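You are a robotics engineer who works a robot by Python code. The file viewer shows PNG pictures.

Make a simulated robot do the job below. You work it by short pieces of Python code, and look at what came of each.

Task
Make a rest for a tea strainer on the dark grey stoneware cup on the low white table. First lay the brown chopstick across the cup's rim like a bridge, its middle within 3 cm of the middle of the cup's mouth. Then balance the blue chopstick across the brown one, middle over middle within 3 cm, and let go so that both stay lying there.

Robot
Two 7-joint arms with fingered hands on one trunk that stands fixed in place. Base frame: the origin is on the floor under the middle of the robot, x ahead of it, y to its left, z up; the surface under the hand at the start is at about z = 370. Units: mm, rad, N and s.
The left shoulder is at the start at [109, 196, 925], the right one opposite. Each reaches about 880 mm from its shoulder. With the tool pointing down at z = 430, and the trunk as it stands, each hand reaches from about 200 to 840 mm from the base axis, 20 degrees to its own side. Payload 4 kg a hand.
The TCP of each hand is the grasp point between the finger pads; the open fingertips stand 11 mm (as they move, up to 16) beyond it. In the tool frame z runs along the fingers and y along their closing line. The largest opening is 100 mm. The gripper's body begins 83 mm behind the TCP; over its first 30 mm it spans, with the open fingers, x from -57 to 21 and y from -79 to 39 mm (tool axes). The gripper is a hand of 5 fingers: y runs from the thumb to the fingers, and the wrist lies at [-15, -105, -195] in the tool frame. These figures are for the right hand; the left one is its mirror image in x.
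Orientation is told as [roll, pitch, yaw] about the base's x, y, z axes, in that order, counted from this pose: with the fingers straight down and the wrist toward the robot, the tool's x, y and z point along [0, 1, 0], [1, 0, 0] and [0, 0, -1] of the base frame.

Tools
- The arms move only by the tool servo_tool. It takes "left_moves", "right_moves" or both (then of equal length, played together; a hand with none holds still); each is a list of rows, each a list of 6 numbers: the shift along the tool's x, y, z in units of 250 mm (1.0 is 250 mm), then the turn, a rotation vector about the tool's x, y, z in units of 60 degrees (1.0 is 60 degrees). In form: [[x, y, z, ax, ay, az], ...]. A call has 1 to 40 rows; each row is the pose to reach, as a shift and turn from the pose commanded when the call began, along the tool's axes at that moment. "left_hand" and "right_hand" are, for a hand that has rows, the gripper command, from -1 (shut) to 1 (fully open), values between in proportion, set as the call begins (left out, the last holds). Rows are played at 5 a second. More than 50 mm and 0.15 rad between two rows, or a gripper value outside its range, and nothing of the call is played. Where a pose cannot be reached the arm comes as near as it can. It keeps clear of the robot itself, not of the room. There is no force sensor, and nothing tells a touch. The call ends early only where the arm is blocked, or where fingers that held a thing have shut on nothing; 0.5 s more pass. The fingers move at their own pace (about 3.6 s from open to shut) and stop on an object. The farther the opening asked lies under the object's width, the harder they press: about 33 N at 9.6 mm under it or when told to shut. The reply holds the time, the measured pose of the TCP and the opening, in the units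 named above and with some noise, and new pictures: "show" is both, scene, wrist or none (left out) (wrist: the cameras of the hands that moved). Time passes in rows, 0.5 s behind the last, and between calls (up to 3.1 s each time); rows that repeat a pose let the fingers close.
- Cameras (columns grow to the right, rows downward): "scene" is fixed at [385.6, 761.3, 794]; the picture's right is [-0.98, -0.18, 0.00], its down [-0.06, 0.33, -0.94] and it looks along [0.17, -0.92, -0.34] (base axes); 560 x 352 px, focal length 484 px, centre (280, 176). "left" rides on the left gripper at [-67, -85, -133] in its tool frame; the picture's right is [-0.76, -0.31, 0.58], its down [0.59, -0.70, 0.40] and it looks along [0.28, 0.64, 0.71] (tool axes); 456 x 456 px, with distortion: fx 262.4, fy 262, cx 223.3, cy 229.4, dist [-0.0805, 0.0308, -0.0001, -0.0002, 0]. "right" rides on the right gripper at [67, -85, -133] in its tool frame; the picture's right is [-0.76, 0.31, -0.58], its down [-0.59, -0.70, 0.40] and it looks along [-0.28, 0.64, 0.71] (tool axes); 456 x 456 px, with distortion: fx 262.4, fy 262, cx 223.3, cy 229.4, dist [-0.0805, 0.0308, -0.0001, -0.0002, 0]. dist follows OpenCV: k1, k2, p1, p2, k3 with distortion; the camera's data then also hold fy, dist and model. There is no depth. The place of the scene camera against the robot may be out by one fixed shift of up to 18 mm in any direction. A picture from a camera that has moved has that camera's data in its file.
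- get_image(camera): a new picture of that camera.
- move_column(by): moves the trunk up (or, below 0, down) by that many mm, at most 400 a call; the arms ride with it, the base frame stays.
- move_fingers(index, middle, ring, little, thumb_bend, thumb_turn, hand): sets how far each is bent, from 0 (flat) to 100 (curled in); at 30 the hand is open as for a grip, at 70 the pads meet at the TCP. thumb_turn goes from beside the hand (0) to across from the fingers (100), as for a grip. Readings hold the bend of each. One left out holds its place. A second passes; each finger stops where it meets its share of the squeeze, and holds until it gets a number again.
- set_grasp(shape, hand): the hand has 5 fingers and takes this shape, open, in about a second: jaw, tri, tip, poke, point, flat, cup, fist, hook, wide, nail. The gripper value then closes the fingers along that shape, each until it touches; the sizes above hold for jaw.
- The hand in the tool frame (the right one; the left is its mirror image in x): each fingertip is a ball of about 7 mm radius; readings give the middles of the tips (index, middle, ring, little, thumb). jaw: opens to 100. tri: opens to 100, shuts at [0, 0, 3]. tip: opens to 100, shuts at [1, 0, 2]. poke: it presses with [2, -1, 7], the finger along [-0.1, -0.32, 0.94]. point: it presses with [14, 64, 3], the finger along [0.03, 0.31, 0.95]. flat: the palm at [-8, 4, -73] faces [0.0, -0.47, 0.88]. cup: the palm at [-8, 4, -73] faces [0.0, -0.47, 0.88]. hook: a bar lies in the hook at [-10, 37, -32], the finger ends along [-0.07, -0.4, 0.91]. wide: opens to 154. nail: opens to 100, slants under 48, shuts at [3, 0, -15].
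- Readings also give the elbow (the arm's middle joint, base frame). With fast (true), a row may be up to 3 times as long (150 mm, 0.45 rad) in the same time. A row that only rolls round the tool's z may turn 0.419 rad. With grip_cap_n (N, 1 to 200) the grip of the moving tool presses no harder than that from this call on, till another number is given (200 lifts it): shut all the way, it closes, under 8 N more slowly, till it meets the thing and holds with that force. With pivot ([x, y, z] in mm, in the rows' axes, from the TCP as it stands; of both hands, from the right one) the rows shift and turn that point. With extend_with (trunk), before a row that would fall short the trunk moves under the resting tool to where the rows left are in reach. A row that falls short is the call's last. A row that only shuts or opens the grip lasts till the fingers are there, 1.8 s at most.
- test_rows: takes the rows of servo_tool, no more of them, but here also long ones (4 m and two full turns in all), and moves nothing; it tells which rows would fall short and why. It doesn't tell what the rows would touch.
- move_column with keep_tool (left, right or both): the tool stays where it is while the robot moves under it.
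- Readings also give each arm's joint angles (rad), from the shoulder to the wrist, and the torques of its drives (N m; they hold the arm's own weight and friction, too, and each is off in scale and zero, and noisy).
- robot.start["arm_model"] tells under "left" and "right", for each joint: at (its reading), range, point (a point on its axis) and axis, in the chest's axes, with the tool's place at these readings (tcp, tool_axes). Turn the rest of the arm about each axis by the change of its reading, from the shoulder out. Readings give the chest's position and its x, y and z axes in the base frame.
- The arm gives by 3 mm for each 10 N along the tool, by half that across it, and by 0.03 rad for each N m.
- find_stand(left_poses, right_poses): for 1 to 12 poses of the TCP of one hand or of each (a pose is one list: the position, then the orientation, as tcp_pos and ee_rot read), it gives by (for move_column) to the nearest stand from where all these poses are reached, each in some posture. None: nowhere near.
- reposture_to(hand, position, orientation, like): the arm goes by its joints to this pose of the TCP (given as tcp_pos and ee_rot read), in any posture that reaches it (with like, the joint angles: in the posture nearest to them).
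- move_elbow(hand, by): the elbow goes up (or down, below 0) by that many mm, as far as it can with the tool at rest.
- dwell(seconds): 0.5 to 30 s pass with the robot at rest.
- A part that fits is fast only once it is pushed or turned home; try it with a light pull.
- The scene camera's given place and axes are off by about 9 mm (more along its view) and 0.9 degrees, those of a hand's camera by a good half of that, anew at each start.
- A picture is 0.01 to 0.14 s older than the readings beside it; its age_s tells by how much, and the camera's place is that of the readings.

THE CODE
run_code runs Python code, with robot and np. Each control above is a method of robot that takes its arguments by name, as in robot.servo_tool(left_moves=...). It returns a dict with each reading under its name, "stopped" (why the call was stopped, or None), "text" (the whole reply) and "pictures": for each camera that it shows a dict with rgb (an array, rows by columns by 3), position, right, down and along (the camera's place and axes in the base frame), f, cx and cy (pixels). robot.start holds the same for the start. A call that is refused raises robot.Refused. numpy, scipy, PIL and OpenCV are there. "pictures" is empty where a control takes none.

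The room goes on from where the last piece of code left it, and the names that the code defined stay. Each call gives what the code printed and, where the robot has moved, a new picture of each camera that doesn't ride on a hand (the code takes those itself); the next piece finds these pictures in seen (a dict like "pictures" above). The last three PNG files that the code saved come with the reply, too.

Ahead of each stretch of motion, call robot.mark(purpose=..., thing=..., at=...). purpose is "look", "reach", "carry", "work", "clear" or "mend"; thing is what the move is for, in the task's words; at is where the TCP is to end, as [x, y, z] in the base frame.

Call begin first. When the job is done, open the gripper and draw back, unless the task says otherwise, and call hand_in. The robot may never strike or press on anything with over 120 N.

Request:
begin()

```text
The code runs in /workdir/runs/start0.
t: 0.0
left_tcp_pos: [399.0, 285.7, 562.8]
left_ee_rot: [0.001, 0.001, 0.002]
left_finger_gap: 99.8
left_shape: jaw
left_bend: [30.0, 30.0, 30.0, 30.0, 30.0, 98.0]
left_fingertips: [[-6.8, 55.2, 1.0], [10.6, 56.8, 3.5], [27.5, 58.0, 0.1], [42.6, 53.4, -21.1], [-0.3, -58.2, 2.8]]
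left_joint angles: [-0.178, 0.586, 0.218, 2.489, 0.452, -1.347, 0.347]
left_joint torques: [1.49, 6.35, 3.63, 4.95, -0.18, 0.84, -0.06]
left_elbow: [3.3, 391.5, 662.9]
right_tcp_pos: [624.8, -92.5, 668.3]
right_ee_rot: [0.001, 0.003, 0.001]
right_finger_gap: 99.9
right_shape: jaw
right_bend: [30.0, 30.0, 30.0, 30.0, 30.0, 98.0]
right_fingertips: [[5.7, 54.5, 0.2], [-10.4, 57.5, 3.8], [-28.2, 56.9, -0.1], [-42.5, 53.0, -20.9], [-0.5, -57.5, 3.3]]
right_joint angles: [1.072, 0.449, -0.717, 1.937, 0.422, -1.712, 0.796]
right_joint torques: [12.13, 1.68, 8.44, 2.28, -0.47, 0.65, 0.03]
right_elbow: [348.4, -325.4, 714.9]
trunk travel left (down, up): [-128.0, 619.0]
chest position: [91.7, 0.4, 929.9]
chest axes: [[0.9541, 0.0004, -0.2996], [-0.0005, 1.0, -0.0001], [0.2996, 0.0002, 0.9541]]
at 0 s; pictures: scene
```

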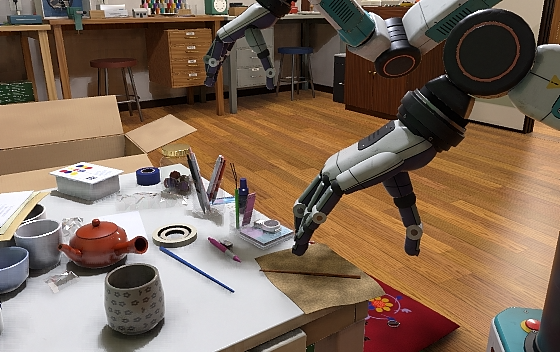

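```python
from PIL import Image
import cv2
print(robot.start.keys())
print(robot.start['arm_model'])
P={}
for c in ['scene','left','right']:
    r=robot.get_image(camera=c)
    p=r['pictures'][c]; P[c]=p
    print(c,{k:v for k,v in p.items() if k!='rgb'})
    im=Image.fromarray(p['rgb']); s=3 if c=='scene' else 2
    im.resize((im.width*s,im.height*s),Image.LANCZOS).save(c+'.png')
```

```text
dict_keys(['stopped', 'text', 't', 'left_tcp_pos', 'left_ee_rot', 'left_finger_gap', 'left_shape', 'left_bend', 'left_fingertips', 'left_joint angles', 'left_joint torques', 'left_elbow', 'right_tcp_pos', 'right_ee_rot', 'right_finger_gap', 'right_shape', 'right_bend', 'right_fingertips', 'right_joint angles', 'right_joint torques', 'right_elbow', 'trunk travel left (down, up)', 'chest position', 'chest axes', 'pictures', 'arm_model'])
{'left': {'at': [-0.17855, 0.58661, 0.21764, 2.48954, 0.45256, -1.34827, 0.34662], 'range': [[-1.15192, 2.96706], [-0.40143, 2.56563], [-2.56563, 2.56563], [0.03491, 2.51327], [-2.86234, 2.86234], [-2.00713, 2.00713], [-3.00197, 3.00197]], 'point': [[19.5, 125.2, 0.2], [19.5, 196.1, 0.2], [4.3, 253.1, -84.2], [-1.3, 391.6, -282.7], [92.1, 372.6, -236.6], [245.7, 301.4, -103.5], [290.5, 301.4, -135.5]], 'axis': [[0.0, -1.0, 0.0], [0.9842, 0.0, -0.1772], [0.1476, -0.5536, 0.8196], [0.1168, -0.8131, -0.5703], [-0.7133, 0.3309, -0.6178], [-0.1971, -0.9407, -0.2762], [-0.8134, -0.0003, 0.5817]], 'slides': [False, False, False, False, False, False, False], 'tcp': [404.5, 286.4, -258.0], 'tool_axes': [[-0.0005, 1.0, -0.0001], [0.9541, 0.0005, 0.2996], [0.2996, 0.0001, -0.9541]]}, 'right': {'at': [1.07111, 0.44925, -0.71698, 1.93749, 0.42167, -1.71287, 0.79657], 'range': [[-1.15192, 2.96706], [-0.40143, 2.56563], [-2.56563, 2.56563], [0.03491, 2.51327], [-2.86234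, 2.86234], [-2.00713, 2.00713], [-3.00197, 3.00197]], 'point': [[19.5, -125.3, 0.2], [19.5, -196.2, 0.2], [100.9, -241.0, -44.2], [309.5, -327.3, -131.8], [367.8, -261.4, -73.0], [429.6, -108.8, 66.0], [474.4, -108.8, 34.0]], 'axis': [[0.0, -1.0, 0.0], [-0.4787, 0.0, -0.878], [0.7908, -0.4343, -0.4312], [0.0271, -0.6791, 0.7336], [0.2872, 0.7082, 0.6449], [0.4165, -0.6987, 0.5817], [0.8132, 0.0002, -0.582]], 'slides': [False, False, False, False, False, False, False], 'tcp': [588.3, -93.8, -88.6], 'tool_axes': [[-0.0006, 1.0, -0.0004], [0.9542, 0.0007, 0.2991], [0.2991, -0.0002, -0.9542]]}}
scene {'position': array([385.6, 761.3, 794. ]), 'right': array([-0.9833, -0.1818,  0.    ]), 'down': array([-0.0618,  0.3343, -0.9404]), 'along': array([ 0.1709, -0.9248, -0.34  ]), 'f': 483.6, 'cx': 280.0, 'cy': 176.0, 'age_s': 0.034}
left {'position': array([313.4, 220.2, 697.4]), 'right': array([-0.3054, -0.7583, -0.576 ]), 'down': array([-0.7038,  0.5872, -0.3998]), 'along': array([ 0.6413,  0.2832, -0.7131]), 'f': 262.4, 'cx': 223.3, 'cy': 229.4, 'fy': 262.0, 'dist': array([-0.0805,  0.0308, -0.0001, -0.0002,  0.    ]), 'model': 'radial', 'age_s': 0.042}
right {'position': array([539.9, -26. , 803.5]), 'right': array([ 0.3075, -0.7567,  0.5769]), 'down': array([-0.7044, -0.5887, -0.3967]), 'along': array([ 0.6398, -0.2844, -0.7139]), 'f': 262.4, 'cx': 223.3, 'cy': 229.4, 'fy': 262.0, 'dist': array([-0.0805,  0.0308, -0.0001, -0.0002,  0.    ]), 'model': 'radial', 'age_s': 0.056}
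at 0 s; pictures: scene.png, left.png, right.png
```

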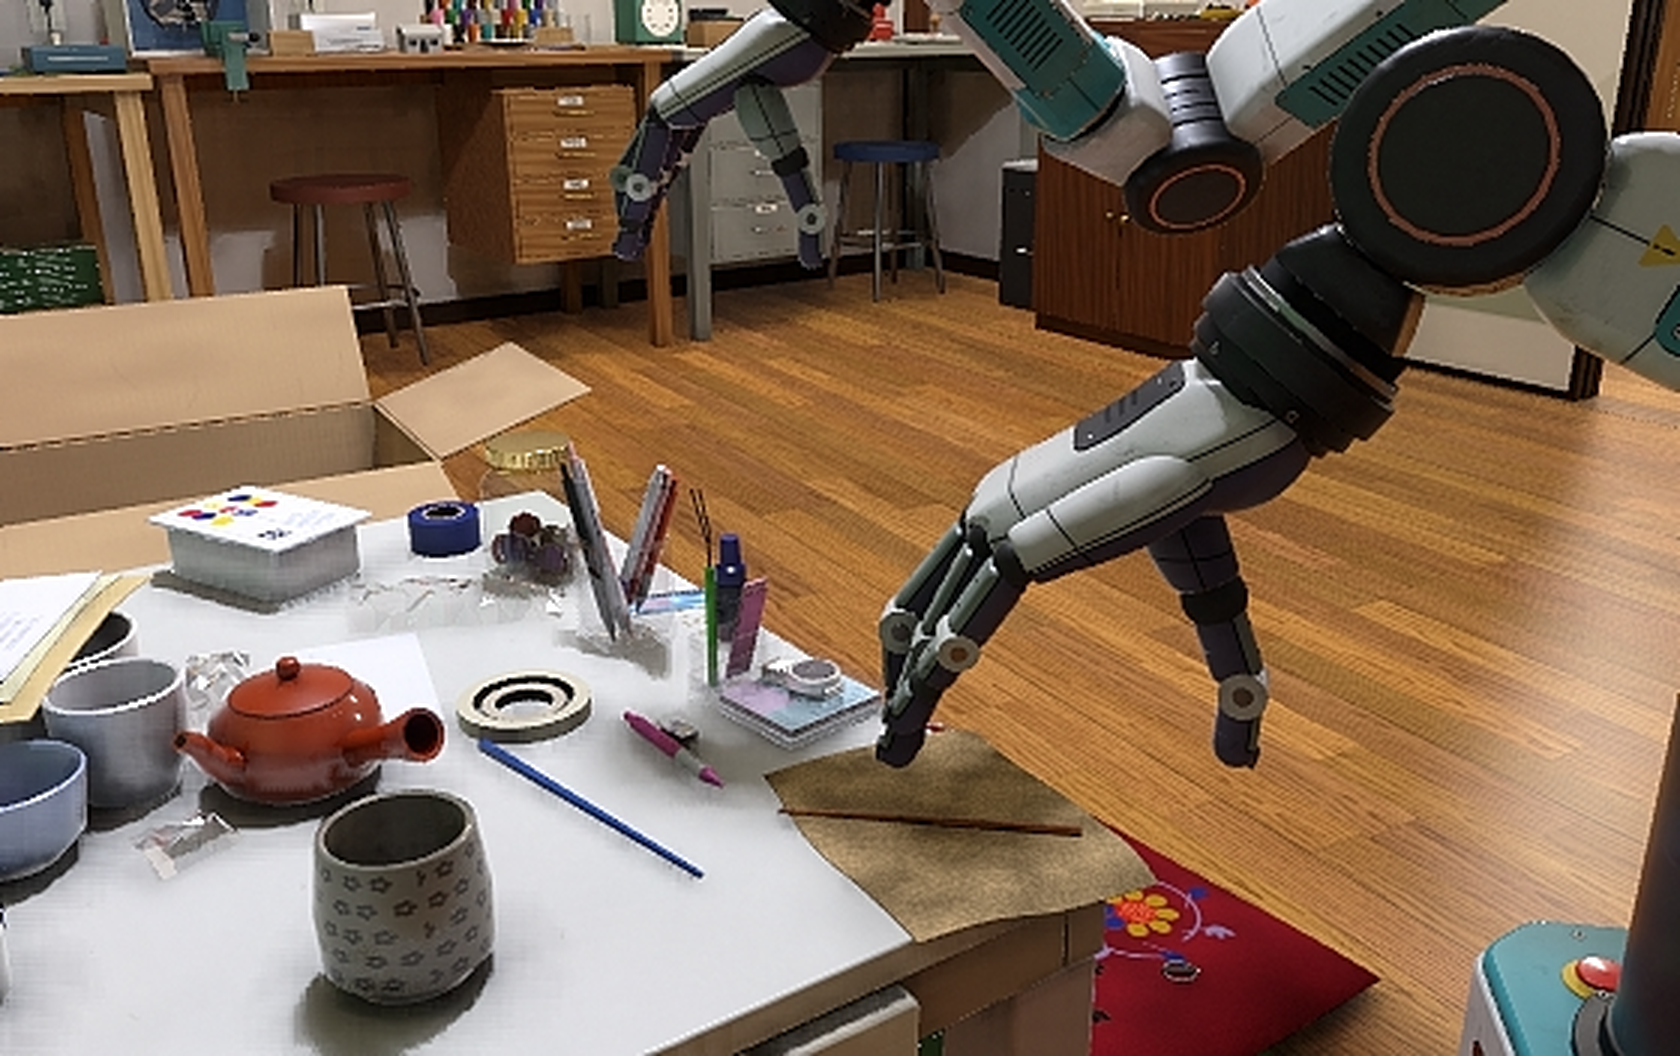

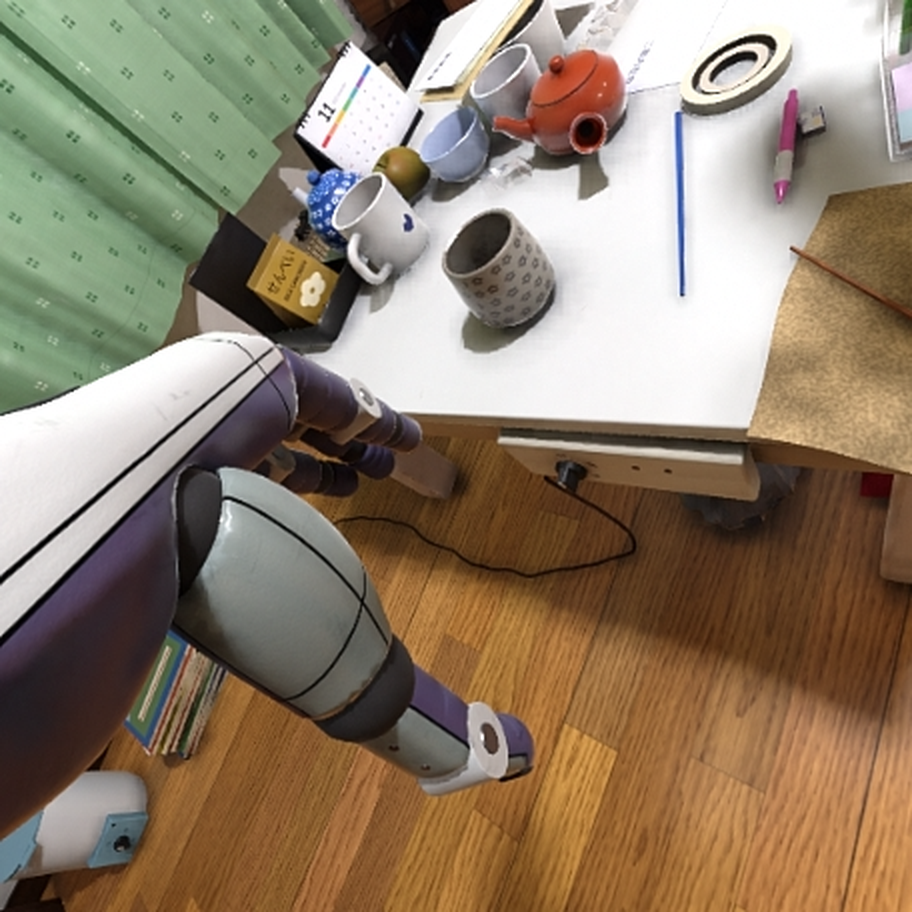

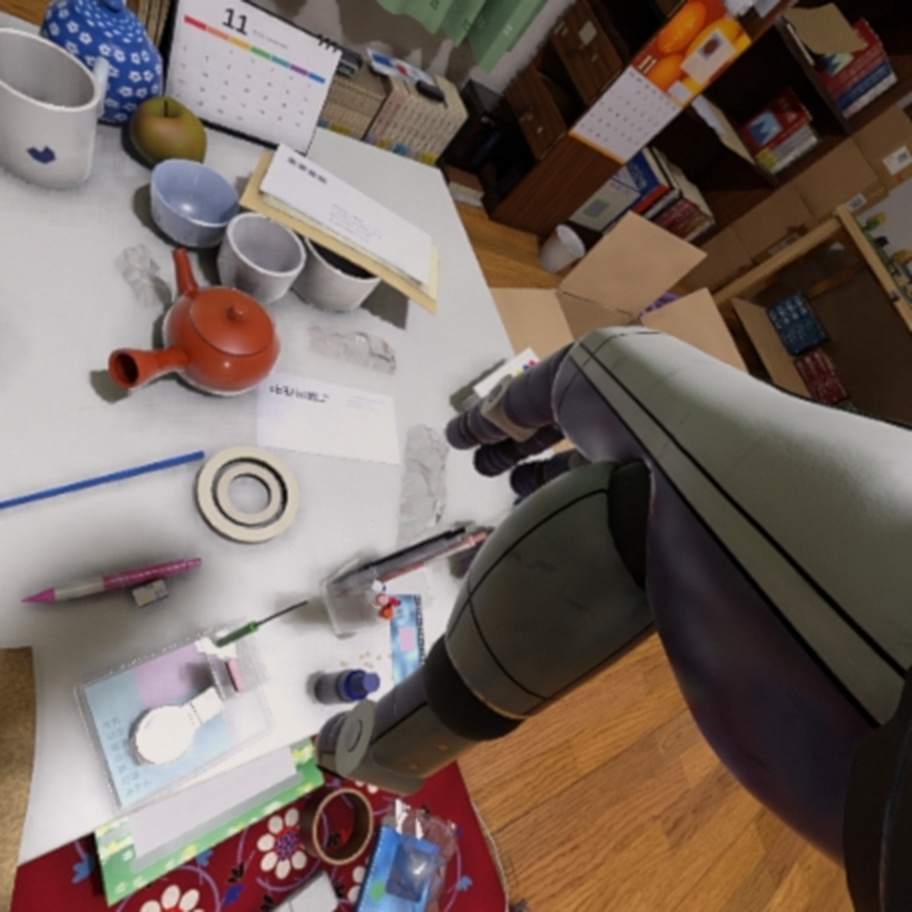

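```python
from scipy.spatial.transform import Rotation as Rot
def Kd(p):
    K=np.array([[p['f'],0,p['cx']],[0,p.get('fy',p['f']),p['cy']],[0,0,1.]])
    return K,np.array(p.get('dist',np.zeros(5)),float)
def Rc(p): return np.array([p['right'],p['down'],p['along']],float).T
def ray(p,uv):
    K,d=Kd(p)
    n=cv2.undistortPoints(np.array([[uv]],float),K,d)[0,0]
    v=Rc(p)@np.array([n[0],n[1],1]); return np.array(p['position'],float),v/np.linalg.norm(v)
def onz(p,uv,z):
    o,v=ray(p,uv); return o+v*(z-o[2])/v[2]
def proj(p,X):
    K,d=Kd(p); X=np.atleast_2d(X).astype(float)
    Xc=(X-p['position'])@Rc(p)
    return cv2.projectPoints(Xc,np.zeros(3),np.zeros(3),K,d)[0][:,0]
def tri(obs):
    A=np.zeros((3,3));b=np.zeros(3);rs=[ray(p,uv) for p,uv in obs]
    for o,v in rs:
        M=np.eye(3)-np.outer(v,v);A+=M;b+=M@o
    X=np.linalg.solve(A,b)
    return X,[round(float(np.linalg.norm(np.cross(X-o,v))),1) for o,v in rs]
def crop(p,box,s,name,pts=None):
    im=Image.fromarray(p['rgb']).crop(box); im=im.resize((im.width*s,im.height*s),Image.BICUBIC)
    a=np.array(im)
    st=10 if s>=5 else 20
    for u in range((box[0]//st+1)*st,box[2],st):
        x=int((u-box[0]+.5)*s); cv2.line(a,(x,0),(x,6),(255,255,0),1); cv2.putText(a,str(u),(x-12,18),0,.38,(255,0,255),1)
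    for v in range((box[1]//st+1)*st,box[3],st):
        y=int((v-box[1]+.5)*s); cv2.line(a,(0,y),(6,y),(255,255,0),1); cv2.putText(a,str(v),(8,y+4),0,.38,(255,0,255),1)
    if pts is not None:
        for u,v in pts: cv2.circle(a,(int((u-box[0]+.5)*s),int((v-box[1]+.5)*s)),2,(0,255,0),-1)
    Image.fromarray(a).save(name)
np.set_printoptions(precision=2,suppress=True)
crop(P['scene'],(90,225,250,345),8,'a.png')
crop(P['scene'],(240,225,400,345),8,'b.png')
crop(P['left'],(200,30,456,240),5,'c.png')
S,L,R=P['scene'],P['left'],P['right']
f3=lambda u,v:((u+.5)/3-.5,(v+.5)/3-.5)
f2=lambda u,v:((u+.5)/2-.5,(v+.5)/2-.5)
print('blue thick',tri([(S,f3(481,744)),(L,f2(679,112)),(R,f2(204,455))]))
print('blue thick',tri([(L,f2(679,112)),(R,f2(204,455))]))
print('blue thin',tri([(S,f3(703,876)),(L,f2(682,296))]))
print('brown tip',tri([(S,f3(779,811)),(L,f2(791,248))]))
print('pen tip',tri([(S,f3(722,786)),(L,f2(780,204)),(R,f2(22,600))]))
print('pen tip',tri([(L,f2(780,204)),(R,f2(22,600))]))
print('knob',tri([(S,f3(288,667)),(L,f2(557,65)),(R,f2(238,313))]))
print('knob',tri([(L,f2(557,65)),(R,f2(238,313))]))
```

```text
blue thick (array([759.28,   7.4 , 368.88]), [11.1, 9.6, 2.1])
blue thick (array([755.68,   7.67, 381.88]), [1.0, 1.0])
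blue thin (array([582.63, 127.1 , 368.72]), [9.1, 9.1])
brown tip (array([557.25,  57.42, 369.37]), [8.8, 8.8])
pen tip (array([597.23,  36.  , 369.28]), [9.5, 7.8, 2.8])
pen tip (array([598.27,  35.64, 379.03]), [0.2, 0.2])
knob (array([850.93,  57.19, 437.06]), [10.7, 8.7, 2.2])
knob (array([846.96,  56.49, 446.99]), [1.8, 1.8])
at 0 s; pictures: a.png, b.png, c.png
```

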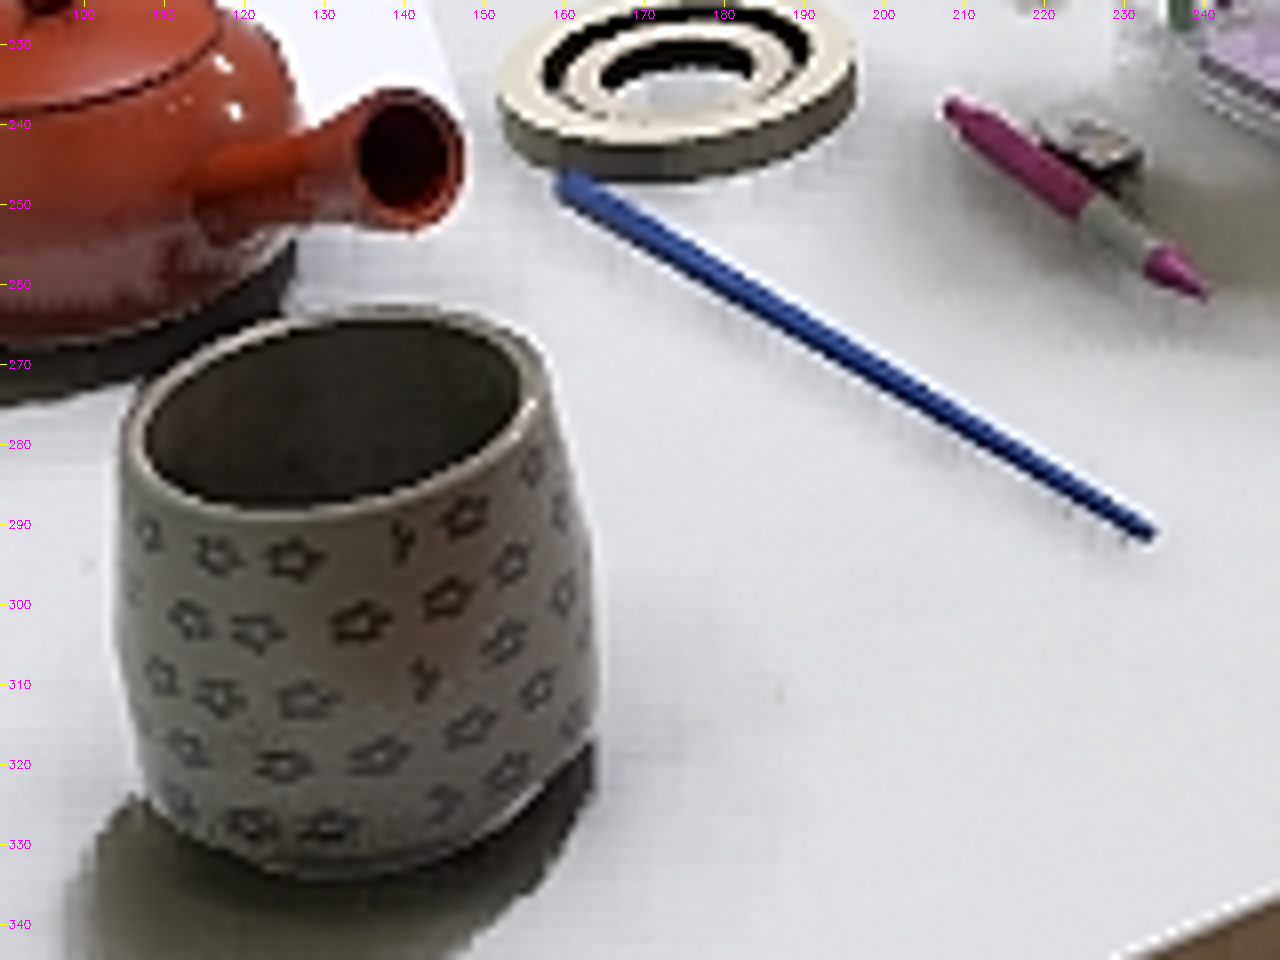

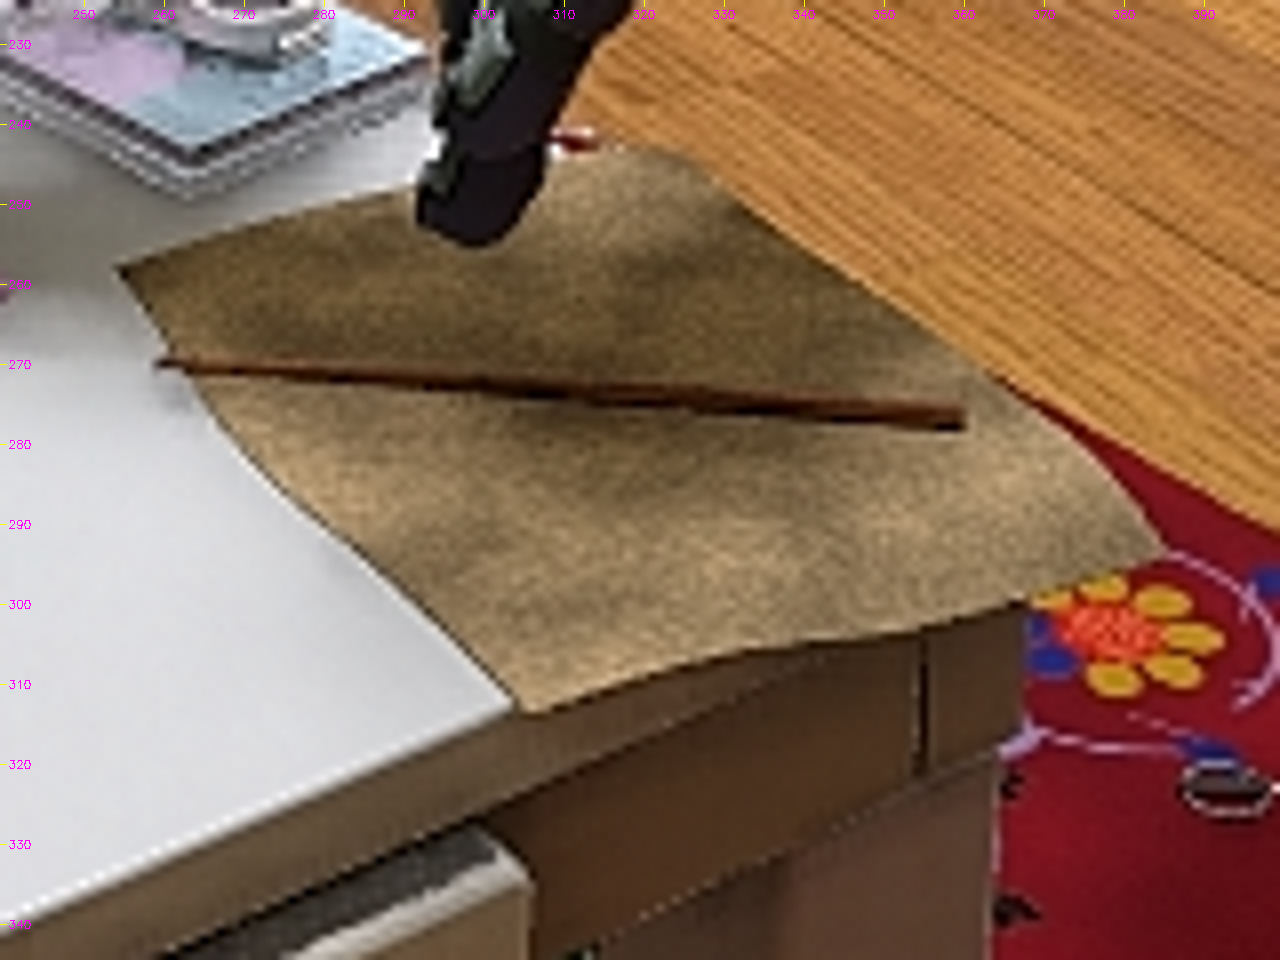

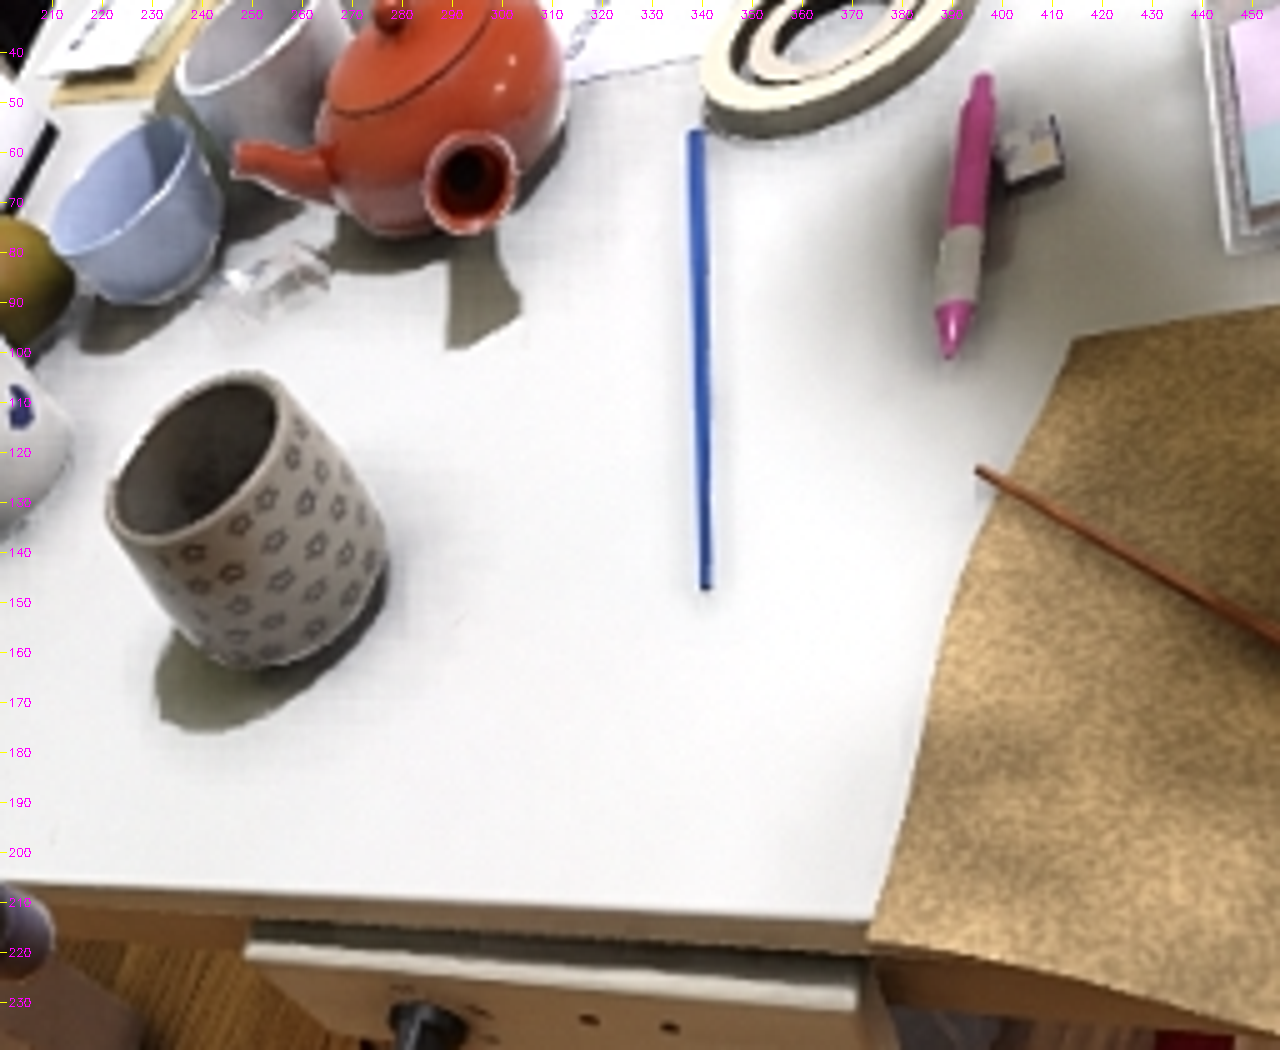

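```python
def grab(c,n=6):
    acc=None;ps=[];rs=[]
    for i in range(n):
        r=robot.get_image(camera=c);p=r['pictures'][c];ps.append(p);rs.append(r)
    q=dict(ps[-1]); q['f32']=np.mean([p['rgb'].astype(np.float32) for p in ps],0); q['rgb']=q['f32'].round().astype(np.uint8)
    for k in ['position','right','down','along']: q[k]=np.mean([p[k] for p in ps],0)
    q['cam']=c; q['r']=rs[-1]
    return q
r=robot.get_image(camera='left'); print(r['text']); print(r.keys())
S0,L0,R0=grab('scene'),grab('left'),grab('right')
print(np.abs(S0['rgb'].astype(int)-S['rgb']).mean(),np.abs(L0['rgb'].astype(int)-L['rgb']).mean())
crop(S0,(0,140,300,352),5,'a.png')
crop(L0,(190,0,456,260),5,'b.png')
crop(R0,(0,60,260,440),4,'c.png')
```

```text
taken
dict_keys(['stopped', 'text', 'taken', 'pictures'])
0.6147033955627705 3.456230122088848
at 0 s; pictures: a.png, b.png, c.png
```

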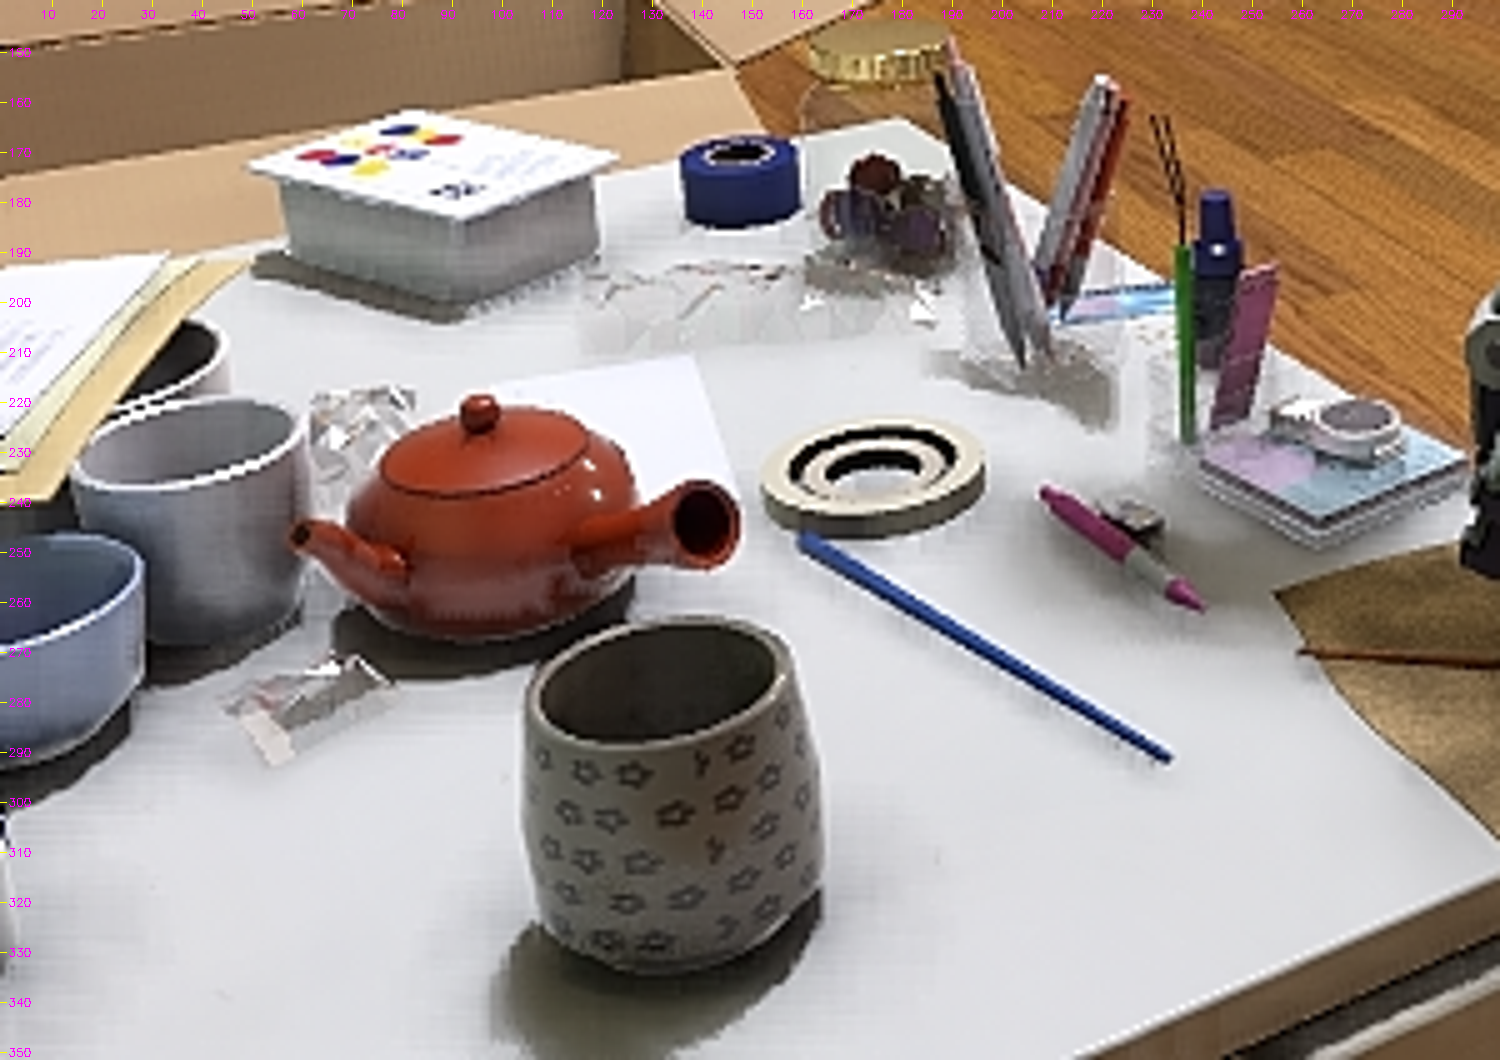

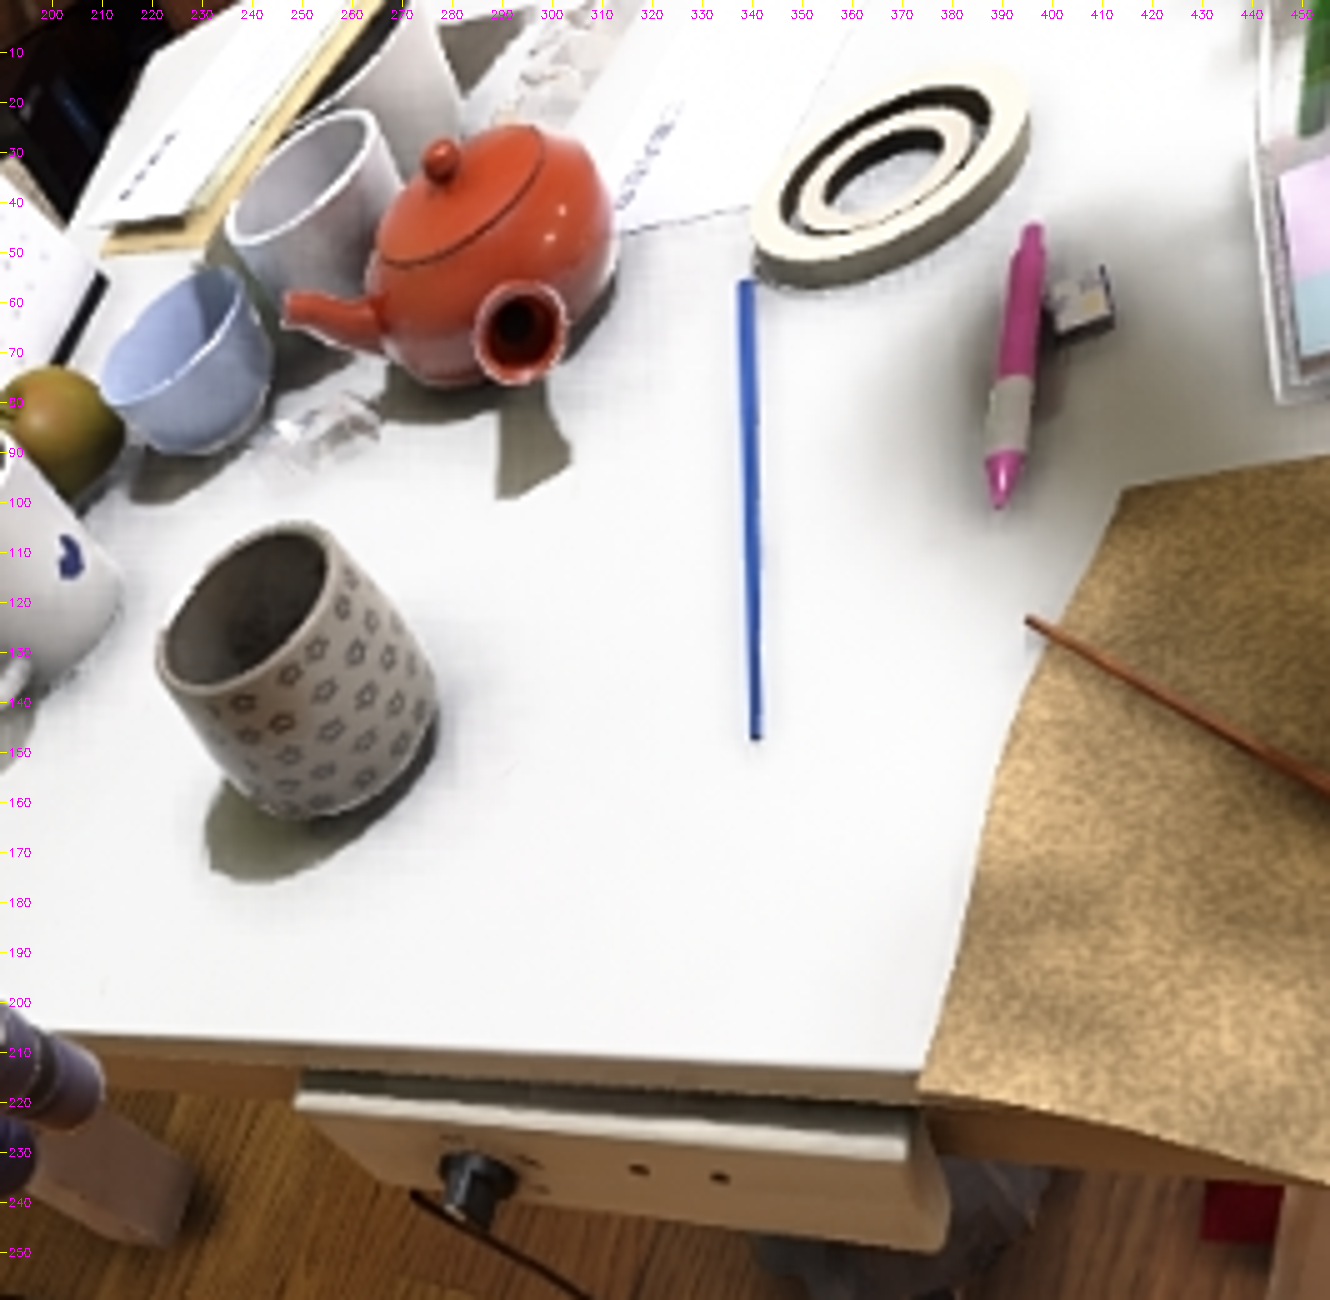

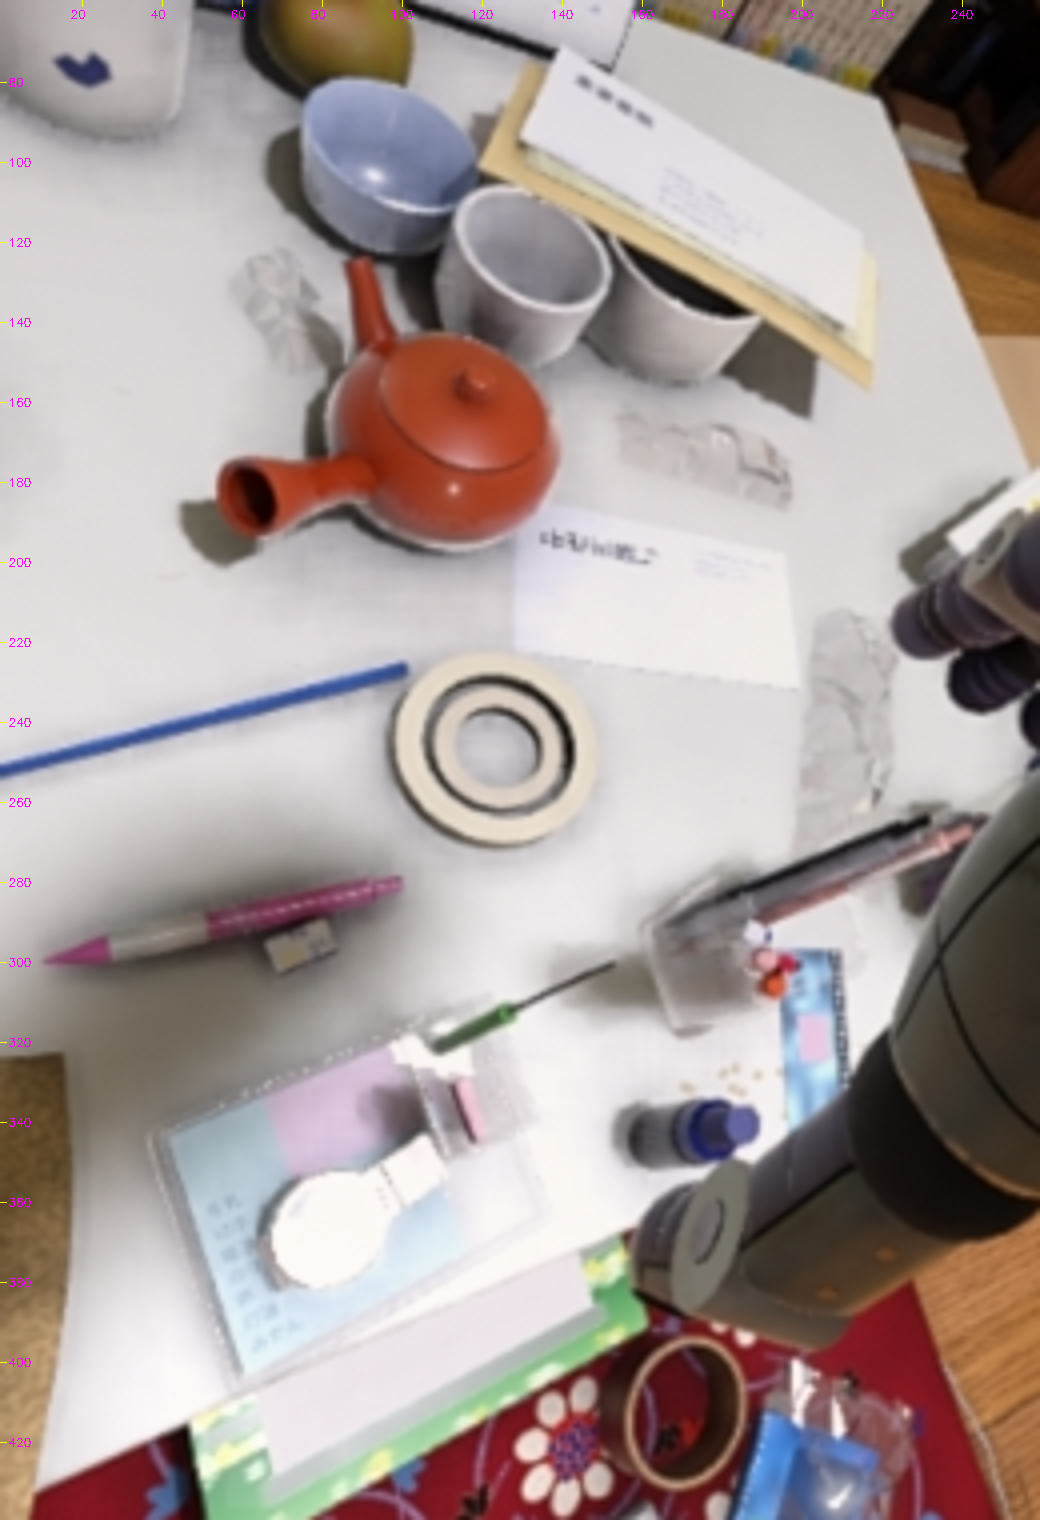

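```python
R_0=np.array([[0,1,0],[1,0,0],[0,0,-1.]]).T
def Rtool(rpy): return Rot.from_euler('xyz',rpy).as_matrix()@R_0
def tips(r,h):
    return np.array(r[h+'_tcp_pos'])+np.array(r[h+'_fingertips'])@Rtool(r[h+'_ee_rot']).T
st=robot.start
def cropc(p,box,s,name,X,rad=7):
    crop(p,box,s,name)
    a=np.array(Image.open(name))
    for x in X:
        d=x-p['position']; e1=np.cross(d,[0,0,1]);e1/=np.linalg.norm(e1);e2=np.cross(d,e1);e2/=np.linalg.norm(e2)
        th=np.linspace(0,2*np.pi,24)
        uv=proj(p,x+rad*(np.outer(np.cos(th),e1)+np.outer(np.sin(th),e2)))
        cv2.polylines(a,[((uv-box[:2]+.5)*s).astype(np.int32)],True,(0,255,0),1)
    Image.fromarray(a).save(name)
cropc(S0,(190,20,440,270),5,'a.png',np.vstack([tips(st,'left'),tips(st,'right')]))
cropc(L0,(100,160,300,420),5,'b.png',tips(st,'left'))
cropc(R0,(140,160,340,420),5,'c.png',tips(st,'right'))
print(proj(S0,tips(st,'left')),proj(S0,tips(st,'right')),proj(L0,tips(st,'left')),proj(R0,tips(st,'right')))
```

```text
[[298.21 223.71]
 [294.38 232.55]
 [290.81 236.67]
 [293.09 224.78]
 [403.32 236.09]] [[205.8   75.07]
 [207.16  75.78]
 [210.39  72.35]
 [214.17  60.22]
 [266.95  77.77]] [[211.12 216.12]
 [196.38 229.13]
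 [178.33 238.56]
 [146.57 243.82]
 [264.2  370.47]] [[237.01 218.25]
 [250.02 229.58]
 [268.71 240.97]
 [299.55 245.39]
 [184.2  371.29]]
at 0 s; pictures: a.png, b.png, c.png
```

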